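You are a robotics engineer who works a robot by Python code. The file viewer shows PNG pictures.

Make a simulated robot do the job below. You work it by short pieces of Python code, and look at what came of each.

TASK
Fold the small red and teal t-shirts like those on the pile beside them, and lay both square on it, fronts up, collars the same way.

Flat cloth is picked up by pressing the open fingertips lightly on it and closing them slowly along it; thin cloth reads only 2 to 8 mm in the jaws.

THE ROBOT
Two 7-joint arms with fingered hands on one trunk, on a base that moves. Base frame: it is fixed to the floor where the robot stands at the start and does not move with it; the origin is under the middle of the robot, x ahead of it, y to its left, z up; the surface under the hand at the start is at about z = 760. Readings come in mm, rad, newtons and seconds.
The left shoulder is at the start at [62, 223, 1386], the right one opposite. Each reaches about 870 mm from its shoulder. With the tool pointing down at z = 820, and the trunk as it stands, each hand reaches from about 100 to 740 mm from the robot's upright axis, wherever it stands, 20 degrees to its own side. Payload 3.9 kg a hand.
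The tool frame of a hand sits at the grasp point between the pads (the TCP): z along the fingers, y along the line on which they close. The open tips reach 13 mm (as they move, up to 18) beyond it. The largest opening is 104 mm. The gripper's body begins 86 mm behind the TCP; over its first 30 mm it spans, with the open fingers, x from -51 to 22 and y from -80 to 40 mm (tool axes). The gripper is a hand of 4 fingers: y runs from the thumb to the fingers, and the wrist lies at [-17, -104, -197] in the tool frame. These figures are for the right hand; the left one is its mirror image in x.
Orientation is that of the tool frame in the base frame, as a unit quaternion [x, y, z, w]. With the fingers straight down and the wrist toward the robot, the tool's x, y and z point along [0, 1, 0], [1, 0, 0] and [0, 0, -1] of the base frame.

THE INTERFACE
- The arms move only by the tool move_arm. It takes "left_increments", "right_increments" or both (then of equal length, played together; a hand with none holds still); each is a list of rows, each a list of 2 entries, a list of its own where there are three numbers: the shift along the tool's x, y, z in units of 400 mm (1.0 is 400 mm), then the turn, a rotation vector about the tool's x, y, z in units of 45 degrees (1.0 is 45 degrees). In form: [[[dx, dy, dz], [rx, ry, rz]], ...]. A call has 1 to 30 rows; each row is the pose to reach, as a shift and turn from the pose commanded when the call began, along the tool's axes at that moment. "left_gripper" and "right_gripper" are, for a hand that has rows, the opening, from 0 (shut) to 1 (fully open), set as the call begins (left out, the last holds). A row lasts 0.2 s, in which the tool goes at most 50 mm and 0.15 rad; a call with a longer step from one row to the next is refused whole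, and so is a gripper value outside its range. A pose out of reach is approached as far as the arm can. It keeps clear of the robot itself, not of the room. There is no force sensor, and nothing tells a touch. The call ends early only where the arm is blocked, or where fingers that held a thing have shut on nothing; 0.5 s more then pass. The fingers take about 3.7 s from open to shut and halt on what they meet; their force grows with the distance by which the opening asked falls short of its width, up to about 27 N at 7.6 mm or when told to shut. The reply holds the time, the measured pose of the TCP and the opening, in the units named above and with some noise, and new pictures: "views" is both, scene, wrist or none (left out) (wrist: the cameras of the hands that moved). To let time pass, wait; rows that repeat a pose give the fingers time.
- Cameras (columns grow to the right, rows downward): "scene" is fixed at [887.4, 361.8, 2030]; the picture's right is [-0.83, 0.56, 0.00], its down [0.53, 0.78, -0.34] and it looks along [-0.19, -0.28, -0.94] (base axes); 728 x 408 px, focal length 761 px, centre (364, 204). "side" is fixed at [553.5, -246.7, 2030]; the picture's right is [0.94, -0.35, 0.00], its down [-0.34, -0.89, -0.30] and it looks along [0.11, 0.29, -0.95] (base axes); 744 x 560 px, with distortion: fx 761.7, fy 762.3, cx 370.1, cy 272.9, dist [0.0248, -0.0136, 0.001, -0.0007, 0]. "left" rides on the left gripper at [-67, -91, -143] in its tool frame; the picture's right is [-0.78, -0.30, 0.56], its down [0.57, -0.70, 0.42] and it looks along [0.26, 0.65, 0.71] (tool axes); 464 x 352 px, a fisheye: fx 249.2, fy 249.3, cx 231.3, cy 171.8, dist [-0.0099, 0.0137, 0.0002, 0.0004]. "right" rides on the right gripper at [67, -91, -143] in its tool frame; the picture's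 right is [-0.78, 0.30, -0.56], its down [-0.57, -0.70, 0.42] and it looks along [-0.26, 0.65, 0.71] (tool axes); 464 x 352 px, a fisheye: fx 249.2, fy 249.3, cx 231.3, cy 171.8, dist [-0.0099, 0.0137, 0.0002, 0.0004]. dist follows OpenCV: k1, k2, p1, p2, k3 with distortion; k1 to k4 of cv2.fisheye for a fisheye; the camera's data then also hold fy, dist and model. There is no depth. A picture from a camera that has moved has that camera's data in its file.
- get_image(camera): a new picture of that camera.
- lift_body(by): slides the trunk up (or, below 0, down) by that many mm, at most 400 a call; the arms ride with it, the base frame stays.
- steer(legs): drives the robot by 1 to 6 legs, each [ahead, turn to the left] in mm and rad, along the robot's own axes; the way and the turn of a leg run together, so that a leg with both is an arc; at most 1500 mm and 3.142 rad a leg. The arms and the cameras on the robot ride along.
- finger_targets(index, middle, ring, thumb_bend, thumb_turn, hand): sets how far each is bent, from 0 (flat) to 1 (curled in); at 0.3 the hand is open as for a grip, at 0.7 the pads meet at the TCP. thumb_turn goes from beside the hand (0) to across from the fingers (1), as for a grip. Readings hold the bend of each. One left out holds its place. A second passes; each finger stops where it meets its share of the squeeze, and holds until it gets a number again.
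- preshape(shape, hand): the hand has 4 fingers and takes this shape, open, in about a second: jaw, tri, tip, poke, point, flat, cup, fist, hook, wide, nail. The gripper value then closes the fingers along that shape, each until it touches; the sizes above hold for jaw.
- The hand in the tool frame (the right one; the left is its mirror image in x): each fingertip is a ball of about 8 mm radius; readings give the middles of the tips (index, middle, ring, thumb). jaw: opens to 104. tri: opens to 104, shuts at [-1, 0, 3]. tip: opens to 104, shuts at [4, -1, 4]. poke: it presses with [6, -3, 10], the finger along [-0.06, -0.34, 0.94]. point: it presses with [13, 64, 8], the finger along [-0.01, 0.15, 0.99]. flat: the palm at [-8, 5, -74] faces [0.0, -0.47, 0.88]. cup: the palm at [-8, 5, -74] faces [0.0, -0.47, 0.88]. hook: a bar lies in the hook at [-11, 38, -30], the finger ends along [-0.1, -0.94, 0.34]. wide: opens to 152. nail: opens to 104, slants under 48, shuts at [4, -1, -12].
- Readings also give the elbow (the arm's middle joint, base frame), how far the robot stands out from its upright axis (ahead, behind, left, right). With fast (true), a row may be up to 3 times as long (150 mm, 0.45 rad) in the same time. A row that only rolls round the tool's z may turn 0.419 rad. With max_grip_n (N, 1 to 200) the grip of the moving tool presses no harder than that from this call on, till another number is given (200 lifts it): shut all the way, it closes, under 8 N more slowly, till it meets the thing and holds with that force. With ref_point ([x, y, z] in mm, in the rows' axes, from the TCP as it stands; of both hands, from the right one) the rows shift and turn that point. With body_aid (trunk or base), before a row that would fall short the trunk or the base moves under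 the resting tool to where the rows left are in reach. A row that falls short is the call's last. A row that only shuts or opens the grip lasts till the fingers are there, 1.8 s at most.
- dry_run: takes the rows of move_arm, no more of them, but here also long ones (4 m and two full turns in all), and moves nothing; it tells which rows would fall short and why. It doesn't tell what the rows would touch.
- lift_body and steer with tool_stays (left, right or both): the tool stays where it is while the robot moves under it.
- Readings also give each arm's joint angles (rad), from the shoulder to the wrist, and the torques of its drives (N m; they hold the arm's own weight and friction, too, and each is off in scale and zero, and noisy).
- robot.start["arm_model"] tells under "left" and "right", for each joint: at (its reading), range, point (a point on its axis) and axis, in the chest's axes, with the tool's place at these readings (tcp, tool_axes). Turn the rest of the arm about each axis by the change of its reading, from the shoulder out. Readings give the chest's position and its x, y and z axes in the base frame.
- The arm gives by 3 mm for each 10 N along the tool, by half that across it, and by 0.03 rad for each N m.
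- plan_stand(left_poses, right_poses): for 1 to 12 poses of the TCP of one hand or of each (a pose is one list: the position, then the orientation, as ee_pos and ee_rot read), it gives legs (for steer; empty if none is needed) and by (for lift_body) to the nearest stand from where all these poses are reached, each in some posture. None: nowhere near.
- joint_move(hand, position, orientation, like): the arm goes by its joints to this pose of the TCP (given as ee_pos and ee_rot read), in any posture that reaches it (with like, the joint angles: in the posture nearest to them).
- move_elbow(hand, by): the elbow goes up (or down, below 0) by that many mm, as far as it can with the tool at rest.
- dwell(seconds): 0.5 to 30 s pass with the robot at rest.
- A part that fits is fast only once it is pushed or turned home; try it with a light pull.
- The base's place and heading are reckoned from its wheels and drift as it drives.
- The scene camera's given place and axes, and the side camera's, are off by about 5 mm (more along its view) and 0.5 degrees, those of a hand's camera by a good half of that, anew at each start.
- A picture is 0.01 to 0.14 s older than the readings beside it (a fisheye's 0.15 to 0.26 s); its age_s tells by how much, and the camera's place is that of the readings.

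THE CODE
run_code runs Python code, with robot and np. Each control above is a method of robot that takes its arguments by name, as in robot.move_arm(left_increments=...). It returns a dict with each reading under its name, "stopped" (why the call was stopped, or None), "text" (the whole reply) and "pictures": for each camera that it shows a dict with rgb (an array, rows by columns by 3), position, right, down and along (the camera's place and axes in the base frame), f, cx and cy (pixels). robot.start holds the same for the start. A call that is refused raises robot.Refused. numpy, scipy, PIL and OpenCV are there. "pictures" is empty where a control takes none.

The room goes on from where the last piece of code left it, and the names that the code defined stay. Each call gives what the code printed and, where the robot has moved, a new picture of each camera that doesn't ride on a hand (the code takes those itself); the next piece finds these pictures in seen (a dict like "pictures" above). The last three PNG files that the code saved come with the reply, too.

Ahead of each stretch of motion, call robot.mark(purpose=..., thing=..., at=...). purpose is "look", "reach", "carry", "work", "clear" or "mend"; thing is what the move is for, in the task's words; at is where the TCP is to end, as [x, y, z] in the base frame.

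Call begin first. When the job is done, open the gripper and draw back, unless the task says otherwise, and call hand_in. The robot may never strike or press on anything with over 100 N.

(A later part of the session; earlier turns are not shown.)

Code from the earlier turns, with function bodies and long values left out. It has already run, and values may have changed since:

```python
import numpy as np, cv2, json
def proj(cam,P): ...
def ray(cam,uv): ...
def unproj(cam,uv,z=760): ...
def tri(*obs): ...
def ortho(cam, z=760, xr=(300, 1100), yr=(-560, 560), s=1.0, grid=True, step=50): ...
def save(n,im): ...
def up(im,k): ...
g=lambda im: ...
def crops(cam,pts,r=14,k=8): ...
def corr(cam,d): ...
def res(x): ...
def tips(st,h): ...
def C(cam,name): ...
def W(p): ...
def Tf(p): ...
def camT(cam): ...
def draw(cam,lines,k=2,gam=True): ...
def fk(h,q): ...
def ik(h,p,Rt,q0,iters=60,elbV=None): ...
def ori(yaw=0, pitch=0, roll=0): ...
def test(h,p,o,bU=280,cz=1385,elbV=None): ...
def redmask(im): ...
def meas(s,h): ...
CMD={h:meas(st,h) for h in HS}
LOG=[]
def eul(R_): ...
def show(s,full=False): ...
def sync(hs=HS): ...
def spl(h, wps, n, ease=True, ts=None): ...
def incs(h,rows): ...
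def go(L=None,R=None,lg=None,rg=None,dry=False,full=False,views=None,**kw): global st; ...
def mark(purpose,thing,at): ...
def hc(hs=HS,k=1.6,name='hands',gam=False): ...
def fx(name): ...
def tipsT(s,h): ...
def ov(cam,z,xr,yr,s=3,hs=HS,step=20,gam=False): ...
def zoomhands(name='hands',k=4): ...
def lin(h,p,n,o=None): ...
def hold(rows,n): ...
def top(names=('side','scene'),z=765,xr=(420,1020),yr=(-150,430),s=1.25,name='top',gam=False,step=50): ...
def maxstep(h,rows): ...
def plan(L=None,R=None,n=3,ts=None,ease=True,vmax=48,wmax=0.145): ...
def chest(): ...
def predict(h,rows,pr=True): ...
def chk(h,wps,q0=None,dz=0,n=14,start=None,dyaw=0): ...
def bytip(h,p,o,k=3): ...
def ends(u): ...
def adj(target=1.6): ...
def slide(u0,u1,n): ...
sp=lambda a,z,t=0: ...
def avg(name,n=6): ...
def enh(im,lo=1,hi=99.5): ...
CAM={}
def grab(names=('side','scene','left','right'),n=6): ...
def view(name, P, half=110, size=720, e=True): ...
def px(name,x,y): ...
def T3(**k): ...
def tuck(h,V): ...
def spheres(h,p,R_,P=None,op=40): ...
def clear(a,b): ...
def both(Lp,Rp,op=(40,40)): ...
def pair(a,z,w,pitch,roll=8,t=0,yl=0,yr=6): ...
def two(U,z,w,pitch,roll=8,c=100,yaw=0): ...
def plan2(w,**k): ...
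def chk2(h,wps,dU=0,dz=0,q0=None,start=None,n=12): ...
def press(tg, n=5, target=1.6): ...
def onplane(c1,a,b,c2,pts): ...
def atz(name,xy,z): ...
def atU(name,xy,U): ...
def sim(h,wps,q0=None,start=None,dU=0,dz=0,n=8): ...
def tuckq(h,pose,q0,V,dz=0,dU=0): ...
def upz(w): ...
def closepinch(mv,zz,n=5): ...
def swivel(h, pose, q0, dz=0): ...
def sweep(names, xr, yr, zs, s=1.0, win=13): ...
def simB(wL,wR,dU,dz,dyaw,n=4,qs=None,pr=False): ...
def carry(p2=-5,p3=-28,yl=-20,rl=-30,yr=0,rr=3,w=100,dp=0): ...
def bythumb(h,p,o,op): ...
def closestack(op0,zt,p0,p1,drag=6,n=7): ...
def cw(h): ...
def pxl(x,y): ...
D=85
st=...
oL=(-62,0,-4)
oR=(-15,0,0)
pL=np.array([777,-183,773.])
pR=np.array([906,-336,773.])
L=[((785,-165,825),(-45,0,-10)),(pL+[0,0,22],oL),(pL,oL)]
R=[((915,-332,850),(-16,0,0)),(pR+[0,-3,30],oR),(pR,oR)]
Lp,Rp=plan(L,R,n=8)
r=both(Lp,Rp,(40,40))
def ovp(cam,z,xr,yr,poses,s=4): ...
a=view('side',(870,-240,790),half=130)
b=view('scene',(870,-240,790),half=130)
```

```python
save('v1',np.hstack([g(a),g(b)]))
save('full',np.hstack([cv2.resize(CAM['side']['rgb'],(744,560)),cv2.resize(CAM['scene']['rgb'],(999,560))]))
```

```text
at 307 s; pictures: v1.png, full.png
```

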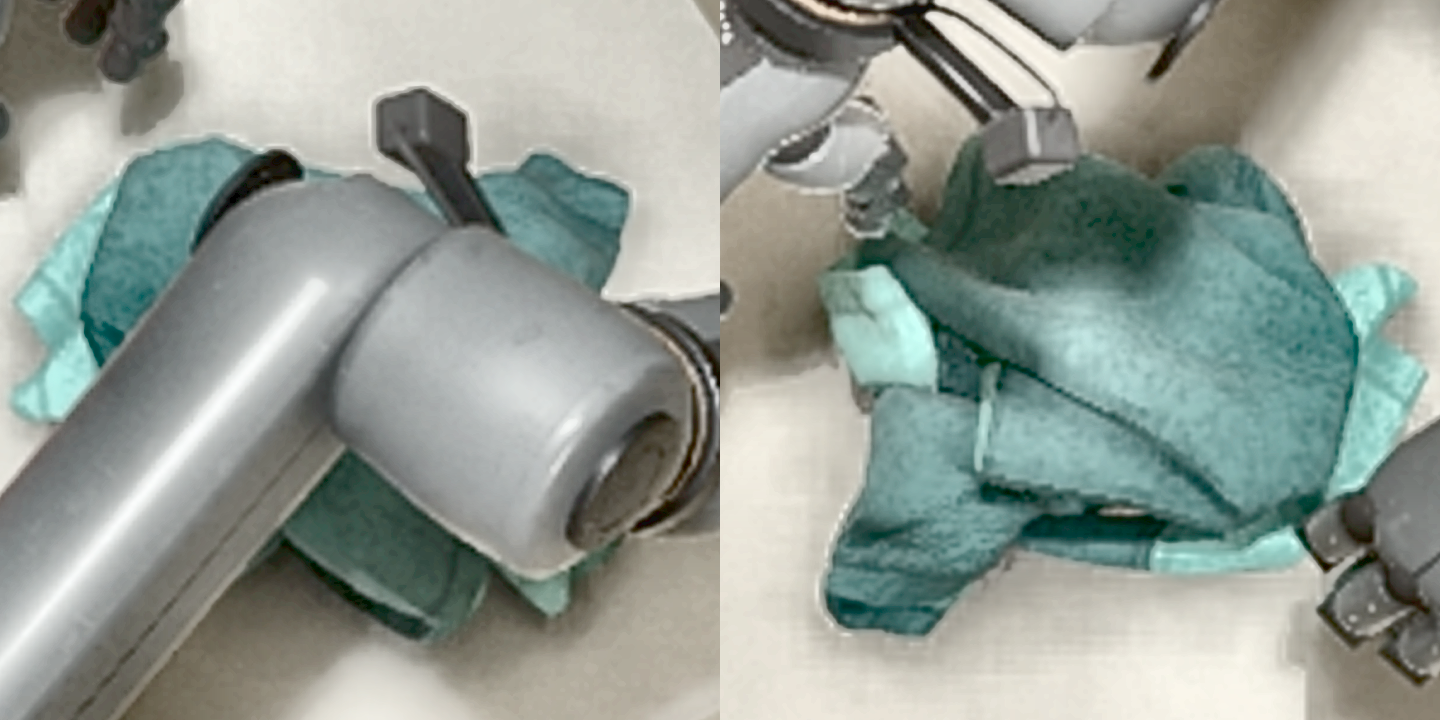

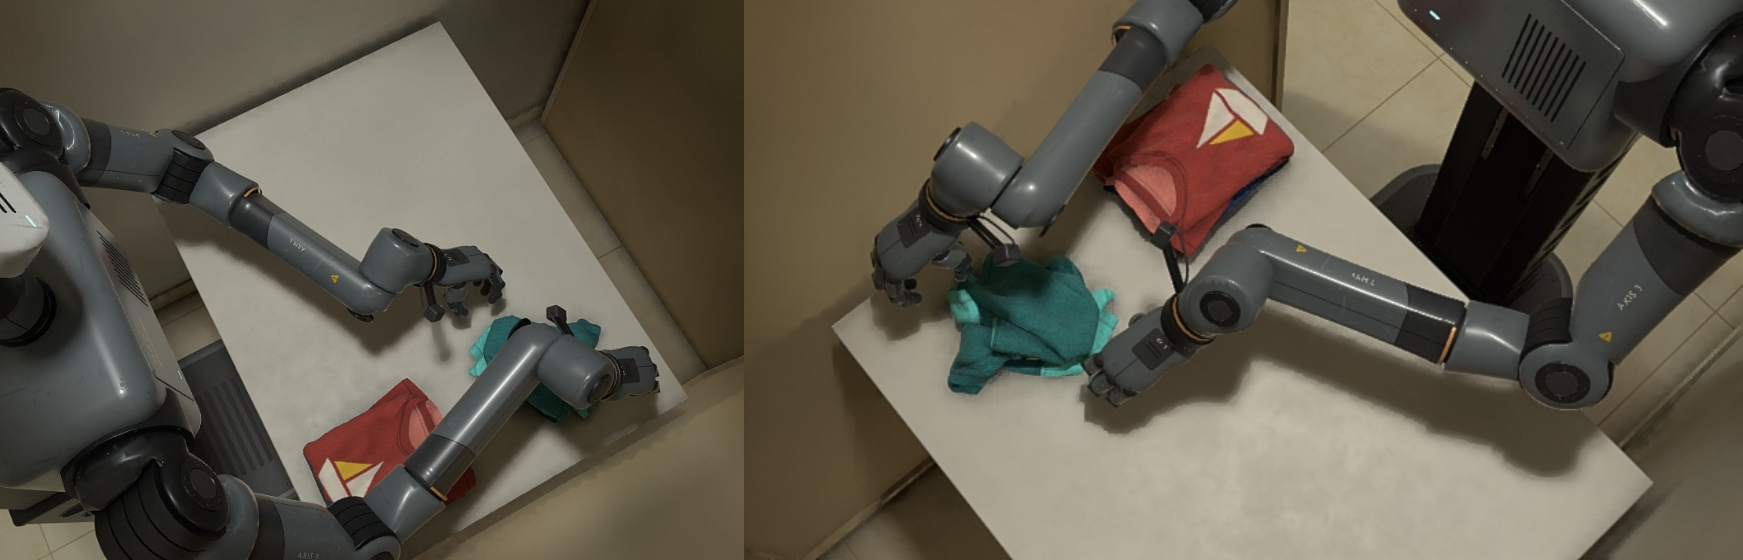

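```python
pl=[('left',np.array([783,-180,773.]),(-105,0,0),32)]
pr=[('right',np.array([906,-331,773.]),(-15,0,0),40)]
A1=ovp(CAM['left'],768,(720,900),(-250,-100),pl,s=4)
A2=ovp(CAM['scene'],768,(720,900),(-250,-100),pl,s=4)
A3=ovp(CAM['side'],768,(720,900),(-250,-100),pl,s=4)
save('A',np.hstack([A1,A2,A3]))
B1=ovp(CAM['right'],768,(820,1000),(-400,-250),pr,s=4)
B2=ovp(CAM['scene'],768,(820,1000),(-400,-250),pr,s=4)
B3=ovp(CAM['side'],768,(820,1000),(-400,-250),pr,s=4)
save('B',np.hstack([B1,B2,B3]))
save('C',np.hstack([g(view('left',(800,-190,775),half=70)),g(view('right',(905,-315,785),half=70))]))
```

```text
at 307 s; pictures: A.png, B.png, C.png
```

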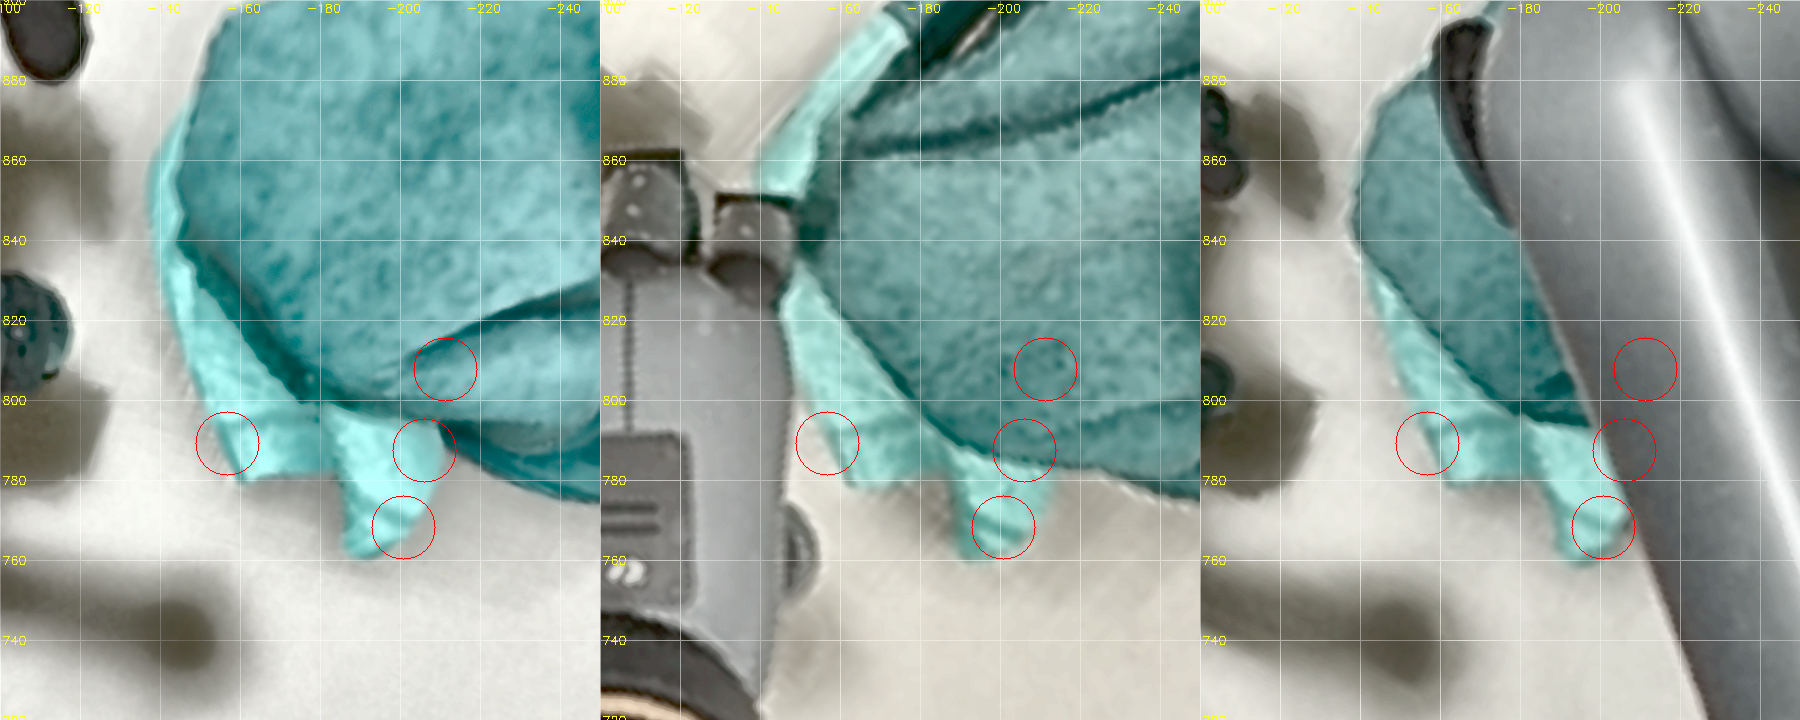

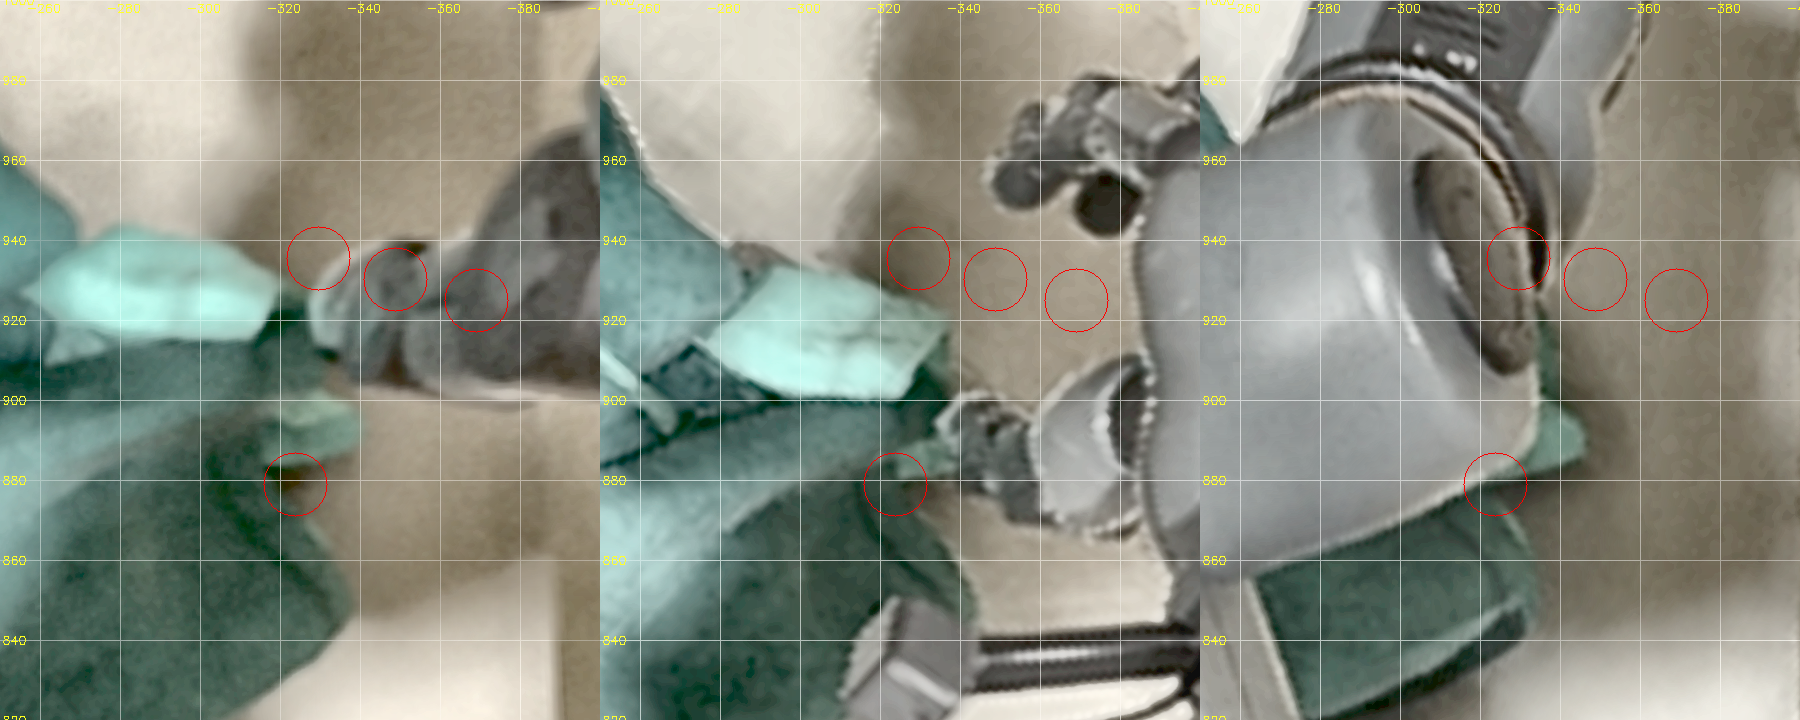

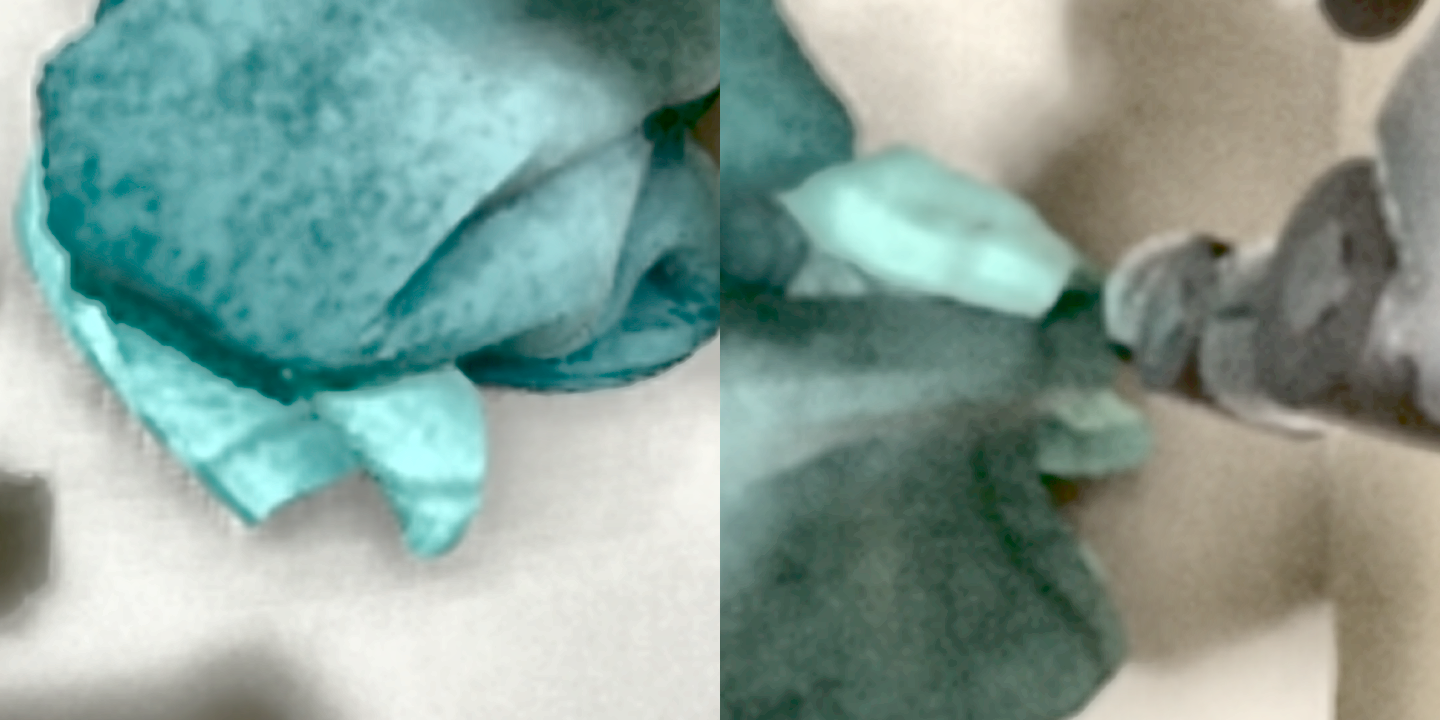

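```python
pL=np.array([802,-158,773.]);oL=(37,0,0)
pR=np.array([909,-333,773.]);oR=(-2,0,0)
pl=[('left',pL,oL,28)];pr=[('right',pR,oR,30)]
save('A',np.hstack([ovp(CAM[c],768,(740,880),(-230,-100),pl,s=4) for c in('left','scene','side')]))
save('B',np.hstack([ovp(CAM[c],768,(840,980),(-390,-260),pr,s=4) for c in('right','scene','side')]))
Lp,Rp=plan([(pL+[-3,8,35],oL),(pL,oL)],[(pR+[2,-6,55],oR),(pR,oR)])
print(both(Lp,Rp,(28,30)))
show(st,True)
```

```text
left 11 rows; max err 12.1 0.02 outer elbow [ 488.  238. 1011.] outer wrist [ 697.  -40. 1019.] end q [ 0.99 -0.37 -1.51  0.51  0.44 -1.36  2.06]
right 11 rows; max err 0.0 0.00 outer elbow [ 457. -368. 1036.] outer wrist [ 806. -352. 1019.] end q [ 0.32  0.52 -0.35  1.27  0.38 -0.82  0.37]
hands 3 (row 10) left wall 151 right wall 1 lowest body z 790
(np.float64(2.8622827124095096), np.float64(151.24986581205926), np.float64(0.5287138689752737), np.float64(12.101922571553782))
t 307.2 stopped None chest z 1258.6
left [ 812.6 -110.1  840.7] [  4.7   0.1 -22.1] d [0. 0. 0.] open 33.2 elb [ 488.  245. 1012.] bend [0.57, 0.57, 0.57, 0.57, 1.0]
   tips [[-9.2, 23.9, 4.8], [10.4, 24.3, 3.7], [31.4, 23.6, 1.0], [0.1, -24.8, 2.8]] tq [12.22, -3.52, 4.75, 6.95, -1.35, 0.64, 0.03] q [0.492, 0.202, -1.037, 1.511, -0.028, -1.038, 1.473]
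right [ 929.7 -298.4  875.6] [-18.   -0.2  -0. ] d [0. 0. 0.] open 40.9 elb [ 484. -335. 1032.] bend [0.54, 0.54, 0.54, 0.55, 1.0]
   tips [[7.8, 27.6, 4.1], [-11.2, 28.8, 4.9], [-31.7, 28.4, 0.5], [-0.1, -28.2, 2.9]] tq [11.0, 6.51, 7.04, 7.06, -1.46, 0.87, -0.03] q [0.407, 0.475, -0.325, 1.454, 0.161, -1.194, 0.733]
at 307 s; pictures: A.png, B.png
```

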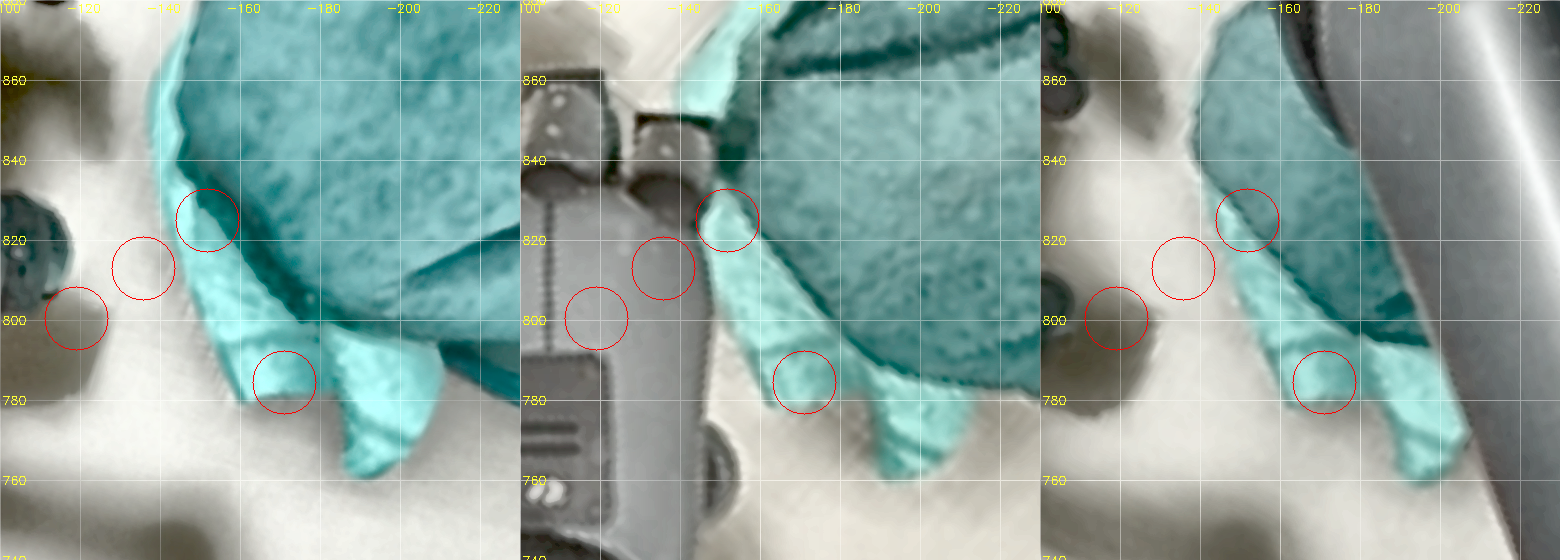

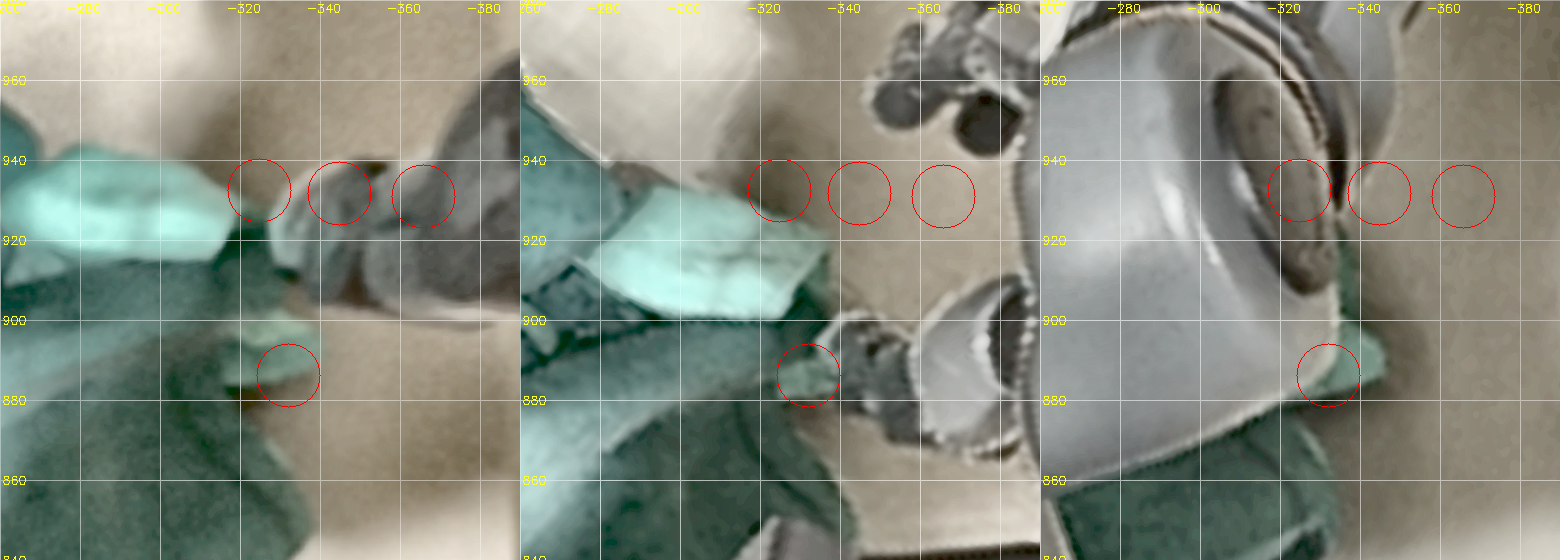

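```python
print([ (j['range']) for j in robot.start['arm_model']['left']['joints']] if 'joints' in robot.start['arm_model']['left'] else robot.start['arm_model']['left'])
for yw in (15,20,25,30):
    oL=(yw,0,0);pL=bythumb('left',(786,-166,770),oL,28)
    for ywr in (-10,):
        oR=(ywr,0,0);pR=bythumb('right',(888,-330,770),oR,30)
        Lp,Rp=plan([(pL+[-4,14,8],oL),(pL,oL)],[(pR+[2,-6,55],oR),(pR,oR)])
        print(yw,pL.round(),pR.round(),np.round(both(Lp,Rp,(28,30)),1))
q0=np.array(st['right_joint angles'])
for V in (-320,-310,-300):
    q,E0,E1=tuckq('right',np.r_[CMD['right'][0],eul(CMD['right'][1])],q0,V)
    print(V,q.round(2),E0,E1,sim('right',[(pR+[2,-6,55],oR),(pR,oR),((930,-320,900),(0,10,0)),((930,-230,1100),(0,25,0))],q0=q))
```

```text
{'at': [-0.40806, 0.52377, -0.13736, 2.22791, 0.25133, -1.08821, 0.33667], 'range': [[-1.15192, 2.96706], [-0.40143, 2.56563], [-2.56563, 2.56563], [0.03491, 2.51327], [-2.86234, 2.86234], [-2.00713, 2.00713], [-3.00197, 3.00197]], 'point': [[69.9, 153.4, 0.1], [61.7, 222.5, 1.7], [28.2, 263.8, -66.8], [-23.4, 360.2, -239.7], [87.1, 339.3, -251.9], [322.9, 329.5, -209.4], [355.9, 329.0, -253.4]], 'axis': [[0.0, -0.9553, -0.2956], [0.918, 0.1173, -0.3789], [0.3868, -0.4766, 0.7894], [-0.2129, -0.8791, -0.4264], [-0.9467, 0.2936, -0.1327], [-0.2664, -0.9448, -0.1906], [-0.6, 0.0078, 0.7999]], 'slides': [False, False, False, False, False, False, False], 'tcp': [426.8, 310.8, -406.1], 'tool_axes': [[0.0022, 1.0, -0.0081], [1.0, -0.0022, -0.0022], [-0.0022, -0.0081, -1.0]]}
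left 6 rows; max err 0.0 0.00 outer elbow [ 491.  236. 1013.] outer wrist [ 698.  -43. 1017.] end q [ 0.74 -0.25 -1.18  0.78 -0.07 -1.25  1.63]
right 6 rows; max err 0.0 0.00 outer elbow [ 459. -358. 1031.] outer wrist [ 807. -338. 1029.] end q [ 0.32  0.49 -0.35  1.25  0.24 -0.86  0.56]
hands 37 (row 5) left wall 153 right wall 11 lowest body z 790
15 [ 807. -160.  773.] [ 911. -334.  773.] [ 36.5 153.   10.7   0. ]
left 7 rows; max err 0.0 0.00 outer elbow [ 490.  237. 1012.] outer wrist [ 698.  -41. 1017.] end q [ 0.75 -0.29 -1.17  0.72 -0.07 -1.28  1.7 ]
right 7 rows; max err 0.0 0.00 outer elbow [ 461. -358. 1031.] outer wrist [ 806. -338. 1018.] end q [ 0.32  0.49 -0.35  1.25  0.24 -0.86  0.56]
hands 31 (row 6) left wall 152 right wall 11 lowest body z 790
20 [ 807. -158.  773.] [ 911. -334.  773.] [ 31.3 152.1  11.3   0. ]
left 8 rows; max err 0.0 0.00 outer elbow [ 489.  238. 1012.] outer wrist [ 698.  -40. 1018.] end q [ 0.76 -0.33 -1.14  0.65 -0.08 -1.31  1.77]
right 8 rows; max err 0.0 0.00 outer elbow [ 459. -358. 1031.] outer wrist [ 806. -338. 1011.] end q [ 0.32  0.49 -0.35  1.25  0.24 -0.86  0.56]
hands 27 (row 7) left wall 151 right wall 11 lowest body z 790
25 [ 806. -157.  773.] [ 911. -334.  773.] [ 27.  151.4  10.7   0. ]
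left 9 rows; max err 0.9 0.00 outer elbow [ 488.  238. 1012.] outer wrist [ 697.  -39. 1018.] end q [ 0.8  -0.37 -1.16  0.58 -0.03 -1.33  1.84]
right 9 rows; max err 0.0 0.00 outer elbow [ 460. -358. 1031.] outer wrist [ 807. -338. 1021.] end q [ 0.32  0.49 -0.35  1.25  0.24 -0.86  0.56]
hands 24 (row 8) left wall 151 right wall 11 lowest body z 790
30 [ 805. -155.  773.] [ 911. -334.  773.] [ 23.7 151.   10.8   0.9]
-320 [ 0.4   0.41 -0.26  1.44  0.11 -1.2   0.67] [ 484. -335. 1032.] [ 483. -319. 1024.] ([343, 341, 363, 362], 0, [array([ 0.31,  0.48, -0.24,  1.4 ,  0.26, -1.02,  0.48]), array([ 0.31,  0.43, -0.27,  1.25,  0.21, -0.87,  0.5 ]), array([ 0.28,  0.55, -0.22,  1.6 ,  0.34, -0.95,  0.36]), array([ 0.4 ,  0.51, -0.23,  1.98,  0.15, -1.22,  0.53])])
-310 [ 0.4   0.37 -0.22  1.44  0.07 -1.21  0.63] [ 484. -335. 1032.] [ 483. -309. 1020.] ([333, 332, 352, 351], 0, [array([ 0.31,  0.44, -0.19,  1.4 ,  0.23, -1.03,  0.44]), array([ 0.31,  0.39, -0.23,  1.24,  0.18, -0.88,  0.46]), array([ 0.28,  0.51, -0.18,  1.59,  0.32, -0.97,  0.32]), array([ 0.4 ,  0.46, -0.2 ,  1.97,  0.13, -1.23,  0.49])])
-300 [ 0.4   0.32 -0.18  1.43  0.04 -1.21  0.6 ] [ 484. -335. 1032.] [ 483. -298. 1017.] ([324, 322, 342, 340], 0, [array([ 0.31,  0.4 , -0.15,  1.39,  0.2 , -1.04,  0.4 ]), array([ 0.31,  0.36, -0.18,  1.24,  0.16, -0.89,  0.42]), array([ 0.28,  0.46, -0.14,  1.59,  0.3 , -0.99,  0.27]), array([ 0.4 ,  0.41, -0.17,  1.97,  0.11, -1.24,  0.44])])
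at 307 s; pictures: none, as the robot has not moved
```

```python
oL=(22,0,0);pL=bythumb('left',(786,-167,770),oL,28)
oR=(-8,0,0);pR=bythumb('right',(888,-331,770),oR,30)
print(pL,pR)
mark('reach','teal t-shirt',pR)
st=robot.move_elbow(hand='right',by=-14);show(st)
Lp,Rp=plan([(pL+[-6,20,20],(20,0,-5)),(pL+[0,0,7],oL)],[(pR+[4,-7,62],(-10,0,0)),(pR+[0,0,9],oR)])
r=both(Lp,Rp,(28,30))
if r[0]>12 and r[2]>20:
    go(Lp,Rp,lg=0.27,rg=0.29)
    grab(n=4)
    save('C',np.hstack([g(view('left',(805,-165,775),half=70)),g(view('right',(908,-330,775),half=70))]))
    save('A',np.hstack([g(view('scene',(805,-165,775),half=70)),g(view('scene',(908,-330,775),half=70))]))
```

```text
[ 806.398 -158.759  773.   ] [ 910.776 -334.201  773.   ]
t 308.1 stopped None chest z 1257.6
left [ 812.9 -111.1  839.6] [  4.7   0.1 -22.1] d [ 0.3 -0.9 -1.1] open 33.2 elb [ 488.  245. 1011.] bend [0.57, 0.57, 0.57, 0.57, 1.0]
right [ 930.  -298.4  874.7] [-17.9  -0.2  -0. ] d [ 0.3 -0.  -0.9] open 40.9 elb [ 483. -313. 1021.] bend [0.54, 0.54, 0.54, 0.55, 1.0]
left 6 rows; max err 0.0 0.00 outer elbow [ 487.  240. 1010.] outer wrist [ 696.  -37. 1015.] end q [ 0.74 -0.3  -1.13  0.74 -0.1  -1.32  1.71]
right 6 rows; max err 0.0 0.00 outer elbow [ 461. -339. 1019.] outer wrist [ 806. -341. 1009.] end q [ 0.31  0.43 -0.24  1.28  0.23 -0.9   0.43]
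hands 31 (row 5) left wall 149 right wall 30 lowest body z 797
t 309.2 stopped stopped in row 1 (right hand): the arm was blocked; the commanded pose is now the measured one chest z 1257.6
left [ 812.9 -110.8  839.4] [  4.7   0.1 -22.1] d [ 6.5 48.  59.4] open 33.2 elb [ 488.  245. 1011.] bend [0.57, 0.57, 0.57, 0.57, 1.0]
right [ 930.2 -295.3  872.9] [-18.   -0.2  -0.1] d [19.4 38.9 90.9] open 41.0 elb [ 487. -360. 1047.] bend [0.54, 0.54, 0.54, 0.55, 1.0]
time_s: 309.2
left_ee_pos: [820.4, -6.6, 839.4]
left_ee_rot: [0.618, 0.763, -0.12, 0.149]
left_opening: 33.2
left_shape: jaw
left_bend: [0.57, 0.57, 0.57, 0.57, 1.0]
left_fingertips: [[-9.2, 23.9, 4.8], [10.4, 24.3, 3.7], [31.4, 23.6, 1.0], [0.1, -24.8, 2.8]]
left_joint angles: [0.492, 0.202, -1.037, 1.51, -0.028, -1.04, 1.475]
left_joint torques: [12.56, -3.08, 5.02, 7.27, -1.26, 0.53, -0.01]
left_elbow: [453.0, 305.1, 1011.2]
right_ee_pos: [960.2, -174.7, 872.9]
right_ee_rot: [0.77, 0.638, -0.002, -0.001]
right_opening: 41.0
right_shape: jaw
right_bend: [0.54, 0.54, 0.54, 0.55, 1.0]
right_fi
at 309 s; pictures: scene, side, C.png, A.png
```

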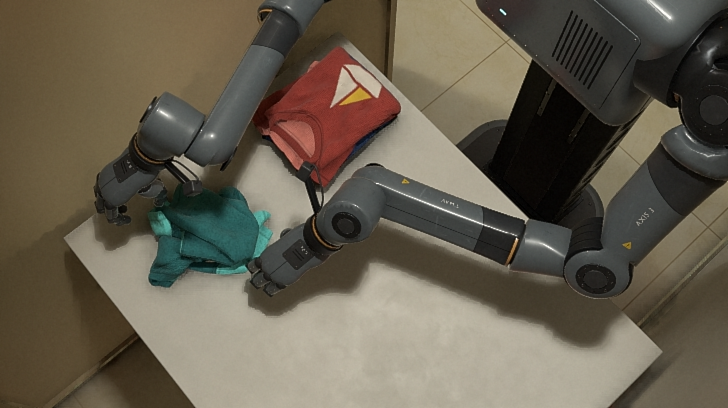

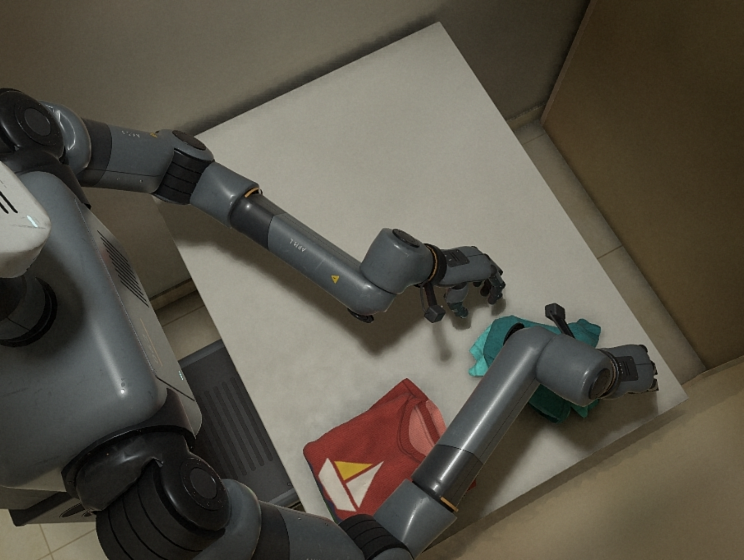

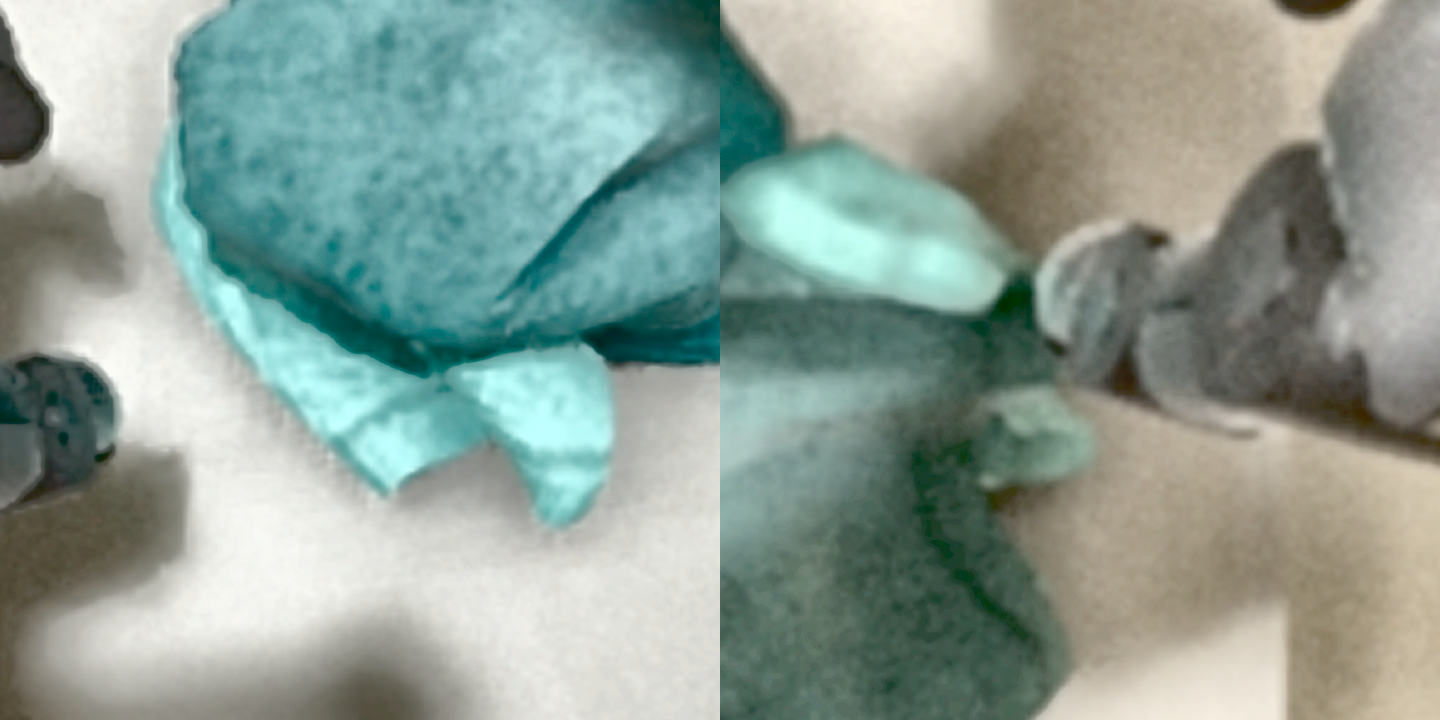

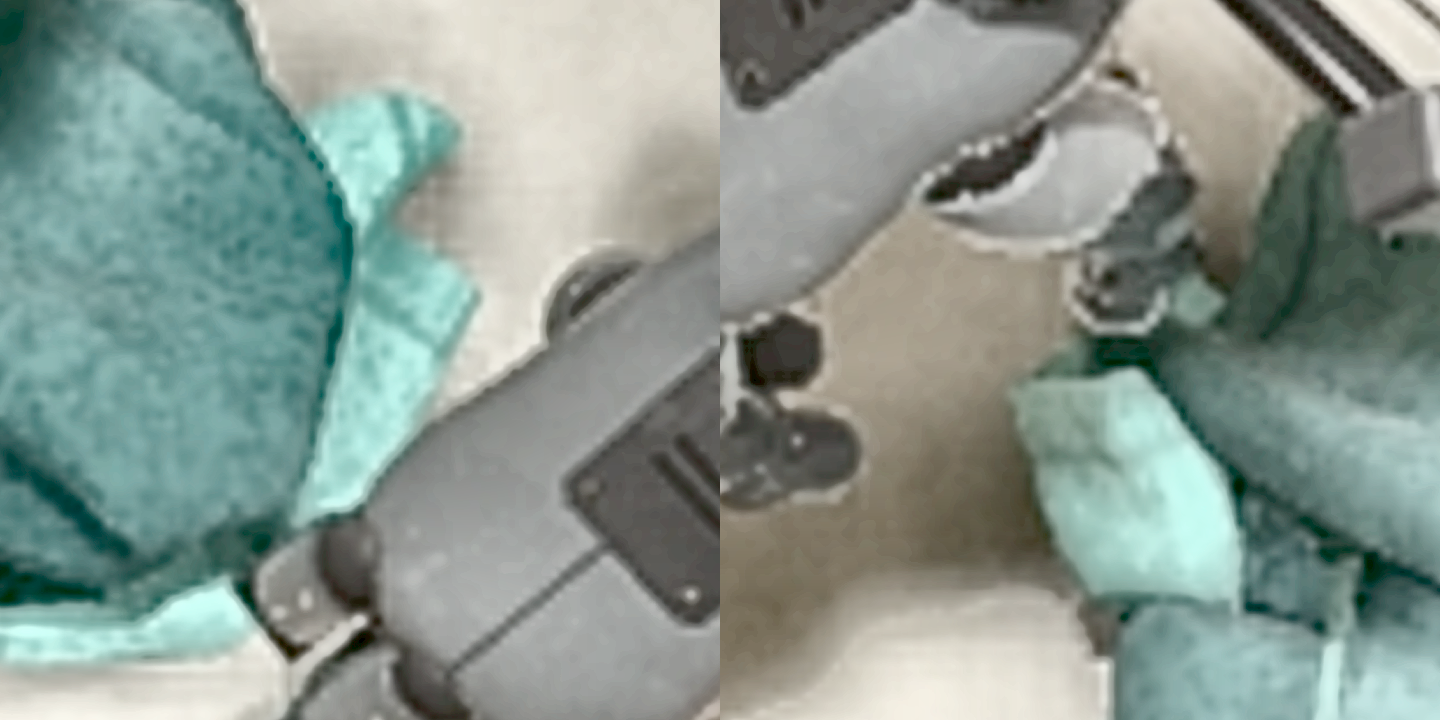

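```python
print(st['text'])
sync()
show(st,True)
for l in LOG[-4:]:
    print(l['time_s'],Tf(l['right_elbow']).round(),l['right_joint torques'],l['right_joint angles'])
Lp,Rp=plan([(pL+[-6,20,20],(20,0,-5)),(pL+[0,0,7],oL)],[(pR+[4,-7,62],(-10,0,0)),(pR+[0,0,9],oR)])
go(Lp,Rp,dry=True)
go(None,Rp,dry=True)
go(Lp,None,dry=True)
```

```text
time_s: 309.2
left_ee_pos: [820.4, -6.6, 839.4]
left_ee_rot: [0.618, 0.763, -0.12, 0.149]
left_opening: 33.2
left_shape: jaw
left_bend: [0.57, 0.57, 0.57, 0.57, 1.0]
left_fingertips: [[-9.2, 23.9, 4.8], [10.4, 24.3, 3.7], [31.4, 23.6, 1.0], [0.1, -24.8, 2.8]]
left_joint angles: [0.492, 0.202, -1.037, 1.51, -0.028, -1.04, 1.475]
left_joint torques: [12.56, -3.08, 5.02, 7.27, -1.26, 0.53, -0.01]
left_elbow: [453.0, 305.1, 1011.2]
right_ee_pos: [960.2, -174.7, 872.9]
right_ee_rot: [0.77, 0.638, -0.002, -0.001]
right_opening: 41.0
right_shape: jaw
right_bend: [0.54, 0.54, 0.54, 0.55, 1.0]
right_fingertips: [[7.8, 27.6, 4.1], [-11.2, 28.8, 4.9], [-31.7, 28.4, 0.5], [-0.1, -28.2, 2.9]]
right_joint angles: [0.433, 0.59, -0.454, 1.471, 0.244, -1.171, 0.848]
right_joint torques: [10.93, 7.23, 9.56, 6.86, -1.38, 0.72, -0.07]
right_elbow: [529.0, -295.0, 1047.0]
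left joints allow a turn about the tool's z of: [2.443, -0.873]
right joints allow a turn about the tool's z of: [1.571, -1.745]
trunk travel left (down, up): [-710.0, 230.0]
robot x, y, heading: [260.1, 31.0, 0.136]
stands out: [720.0, 240.0, 320.0, 440.0]
chest position: [261.4, 32.1, 1257.6]
chest axes: [[0.9904, 0.1381, -0.0003], [-0.1381, 0.9904, 0.0001], [0.0003, -0.0001, 1.0]]
stopped in row 1 (right hand): the arm was blocked; the commanded pose is now the measured one
t 309.2 stopped stopped in row 1 (right hand): the arm was blocked; the commanded pose is now the measured one chest z 1257.6
left [ 812.9 -110.8  839.4] [  4.7   0.1 -22.1] d [0. 0. 0.] open 33.2 elb [ 488.  245. 1011.] bend [0.57, 0.57, 0.57, 0.57, 1.0]
   tips [[-9.2, 23.9, 4.8], [10.4, 24.3, 3.7], [31.4, 23.6, 1.0], [0.1, -24.8, 2.8]] tq [12.56, -3.08, 5.02, 7.27, -1.26, 0.53, -0.01] q [0.492, 0.202, -1.037, 1.51, -0.028, -1.04, 1.475]
right [ 930.2 -295.3  872.9] [-18.   -0.2  -0.1] d [0. 0. 0.] open 41.0 elb [ 487. -360. 1047.] bend [0.54, 0.54, 0.54, 0.55, 1.0]
   tips [[7.8, 27.6, 4.1], [-11.2, 28.8, 4.9], [-31.7, 28.4, 0.5], [-0.1, -28.2, 2.9]] tq [10.93, 7.23, 9.56, 6.86, -1.38, 0.72, -0.07] q [0.433, 0.59, -0.454, 1.471, 0.244, -1.171, 0.848]
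295.1 [ 318. -298. 1163.] [13.58, 3.62, 3.92, 6.83, -1.17, 0.42, -0.14] [0.817, 0.122, -0.548, 0.681, 0.593, -1.176, 0.143]
299.6 [ 271. -327. 1130.] [13.07, 2.35, 5.94, 7.42, -0.95, 1.02, -0.04] [0.637, 0.236, -0.597, 1.045, 0.445, -0.819, 0.29]
305.6 [ 484. -333. 1115.] [11.61, 7.02, 7.14, 7.5, -1.33, 0.79, -0.06] [0.405, 0.471, -0.319, 1.454, 0.157, -1.196, 0.728]
309.2 [ 487. -360. 1047.] [10.93, 7.23, 9.56, 6.86, -1.38, 0.72, -0.07] [0.433, 0.59, -0.454, 1.471, 0.244, -1.171, 0.848]
left hand would fall short: row 6 (row 6: the arm would meet the robot's body; short by 8.0 mm and 0.035 rad; another posture of the arm reaches the last pose; with body_aid the robot looks for a place from which the rows are in reach)
left fingertips at the last pose, as now bent (base frame): [[845.0, -52.0, 776.0], [835.0, -35.0, 776.0], [825.0, -16.0, 779.0], [798.0, -68.0, 777.0]]
right fingertips at the last pose, as now bent (base frame): [[973.0, -206.0, 778.0], [974.0, -226.0, 778.0], [974.0, -247.0, 781.0], [916.0, -215.0, 779.0]]
every row is in reach
right fingertips at the last pose, as now bent (base frame): [[973.0, -206.0, 778.0], [974.0, -226.0, 778.0], [974.0, -247.0, 781.0], [916.0, -215.0, 779.0]]
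every row is in reach
left fingertips at the last pose, as now bent (base frame): [[845.0, -52.0, 776.0], [835.0, -35.0, 776.0], [825.0, -16.0, 779.0], [798.0, -68.0, 777.0]]
at 309 s; pictures: scene, side
```

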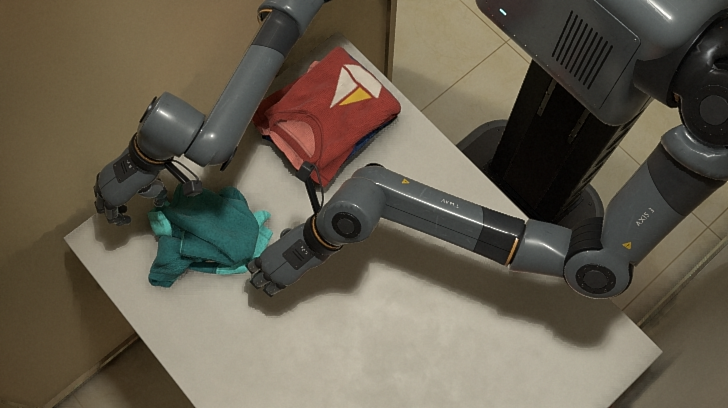

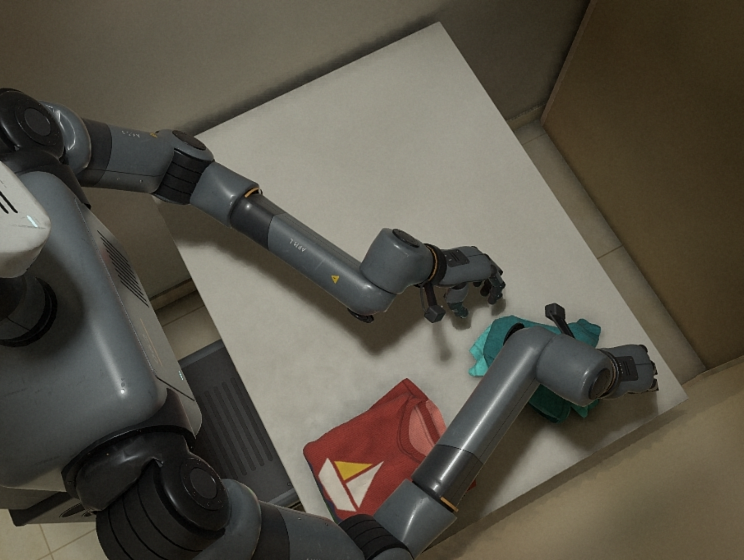

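```python
def dry(L=None,R=None):
    a={}
    if L is not None:a['left_increments']=incs('left',L)
    if R is not None:a['right_increments']=incs('right',R)
    t=robot.dry_run(**a)['text'];l=[x for x in t.split('\n') if 'fingertips at the last' not in x]
    print('DRY:',' | '.join(l));return len(l)==1 and l[0].startswith('every row is in reach')
def safe(Lp,Rp,op=(30,30),hands=12,wall=18,**kw):
    r=both(Lp,Rp,op);ok=dry(Lp,Rp)
    if ok and r[0]>hands and r[1]>wall and r[2]>wall and r[3]<3: return go(Lp,Rp,**kw)
    print('NOT MOVED',np.round(r,1),ok);return None
mark('mend','right elbow off the wall',CMD['right'][0])
st=robot.move_elbow(hand='right',by=-30);sync();show(st,True)
Lp,_=plan([(pL+[-6,20,20],(20,0,-5)),(pL+[0,0,7],oL)],None)
both(Lp,None);dry(Lp,None)
```

```text
t 310.2 stopped None chest z 1257.5
left [ 812.9 -111.4  839.3] [  4.7   0.1 -22.1] d [0. 0. 0.] open 33.2 elb [ 488.  244. 1011.] bend [0.57, 0.57, 0.57, 0.57, 1.0]
   tips [[-9.2, 23.9, 4.8], [10.4, 24.3, 3.7], [31.4, 23.6, 1.0], [0.1, -24.8, 2.8]] tq [12.71, -3.38, 5.02, 7.14, -1.27, 0.56, 0.0] q [0.492, 0.201, -1.037, 1.51, -0.028, -1.038, 1.475]
right [ 929.6 -295.5  872.7] [-18.   -0.3   0.1] d [0. 0. 0.] open 41.0 elb [ 484. -319. 1023.] bend [0.54, 0.54, 0.54, 0.55, 1.0]
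   tips [[7.8, 27.6, 4.1], [-11.2, 28.8, 4.9], [-31.7, 28.4, 0.5], [-0.1, -28.2, 2.9]] tq [11.12, 6.65, 6.48, 7.99, -1.32, 0.69, 0.04] q [0.398, 0.41, -0.267, 1.443, 0.11, -1.204, 0.682]
left 6 rows; max err 0.0 0.00 outer elbow [ 487.  239. 1010.] outer wrist [ 696.  -38. 1014.] end q [ 0.74 -0.3  -1.13  0.74 -0.1  -1.32  1.71]
right 1 rows; max err 0.0 0.00 outer elbow [ 483. -320. 1023.] outer wrist [ 826. -280. 1070.] end q [ 0.4   0.41 -0.27  1.44  0.11 -1.2   0.68]
hands 37 (row 5) left wall 150 right wall 49 lowest body z 797
DRY: every row is in reach
at 310 s; pictures: scene, side
```

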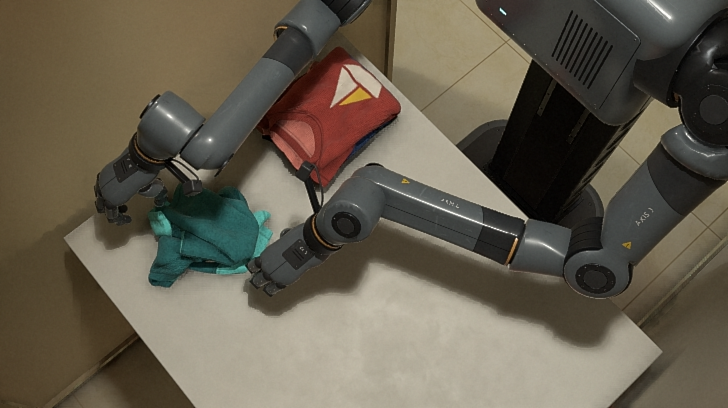

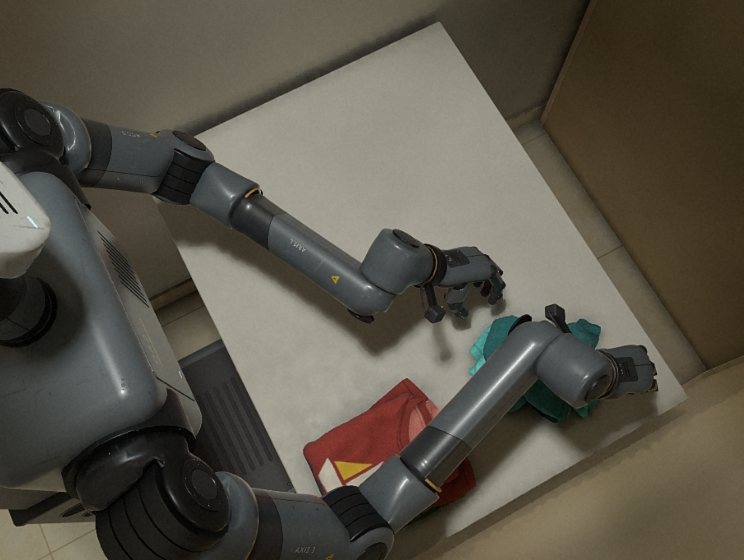

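```python
mark('reach','teal t-shirt, left cuff',pL)
if safe(Lp,None,lg=0.27,full=True):
    grab(('left','side','scene'),n=4)
    save('C',np.hstack([g(view('left',(805,-165,775),half=70)),g(view('side',(805,-165,775),half=70))]))
```

```text
left 6 rows; max err 0.0 0.00 outer elbow [ 487.  239. 1010.] outer wrist [ 696.  -38. 1014.] end q [ 0.74 -0.3  -1.13  0.74 -0.1  -1.32  1.71]
right 1 rows; max err 0.0 0.00 outer elbow [ 483. -320. 1023.] outer wrist [ 826. -280. 1070.] end q [ 0.4   0.41 -0.27  1.44  0.11 -1.2   0.68]
hands 37 (row 5) left wall 150 right wall 49 lowest body z 797
DRY: every row is in reach
t 312.8 stopped None chest z 1257.4
left [ 806.1 -159.6  780.9] [22.  -0.1 -0.3] d [-0.3 -0.9  0.9] open 29.3 elb [ 574.  112. 1119.] bend [0.59, 0.59, 0.59, 0.59, 1.0]
   tips [[-8.8, 22.1, 3.2], [10.8, 22.2, 3.5], [31.4, 21.8, 1.7], [0.0, -23.0, 2.3]] tq [14.57, -0.51, 5.41, 1.02, -1.33, -0.16, 0.04] q [1.131, -0.14, -1.74, 0.92, 0.623, -1.285, 2.054]
right [ 929.7 -295.   873. ] [-18.   -0.3   0.1] d [0.2 0.5 0.3] open 41.0 elb [ 484. -319. 1023.] bend [0.54, 0.54, 0.54, 0.55, 1.0]
   tips [[7.8, 27.6, 4.1], [-11.2, 28.8, 4.9], [-31.7, 28.4, 0.5], [-0.1, -28.2, 2.9]] tq [11.5, 6.83, 6.43, 7.95, -1.26, 0.84, -0.02] q [0.4, 0.41, -0.269, 1.443, 0.11, -1.204, 0.682]
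at 313 s; pictures: scene, side, C.png
```

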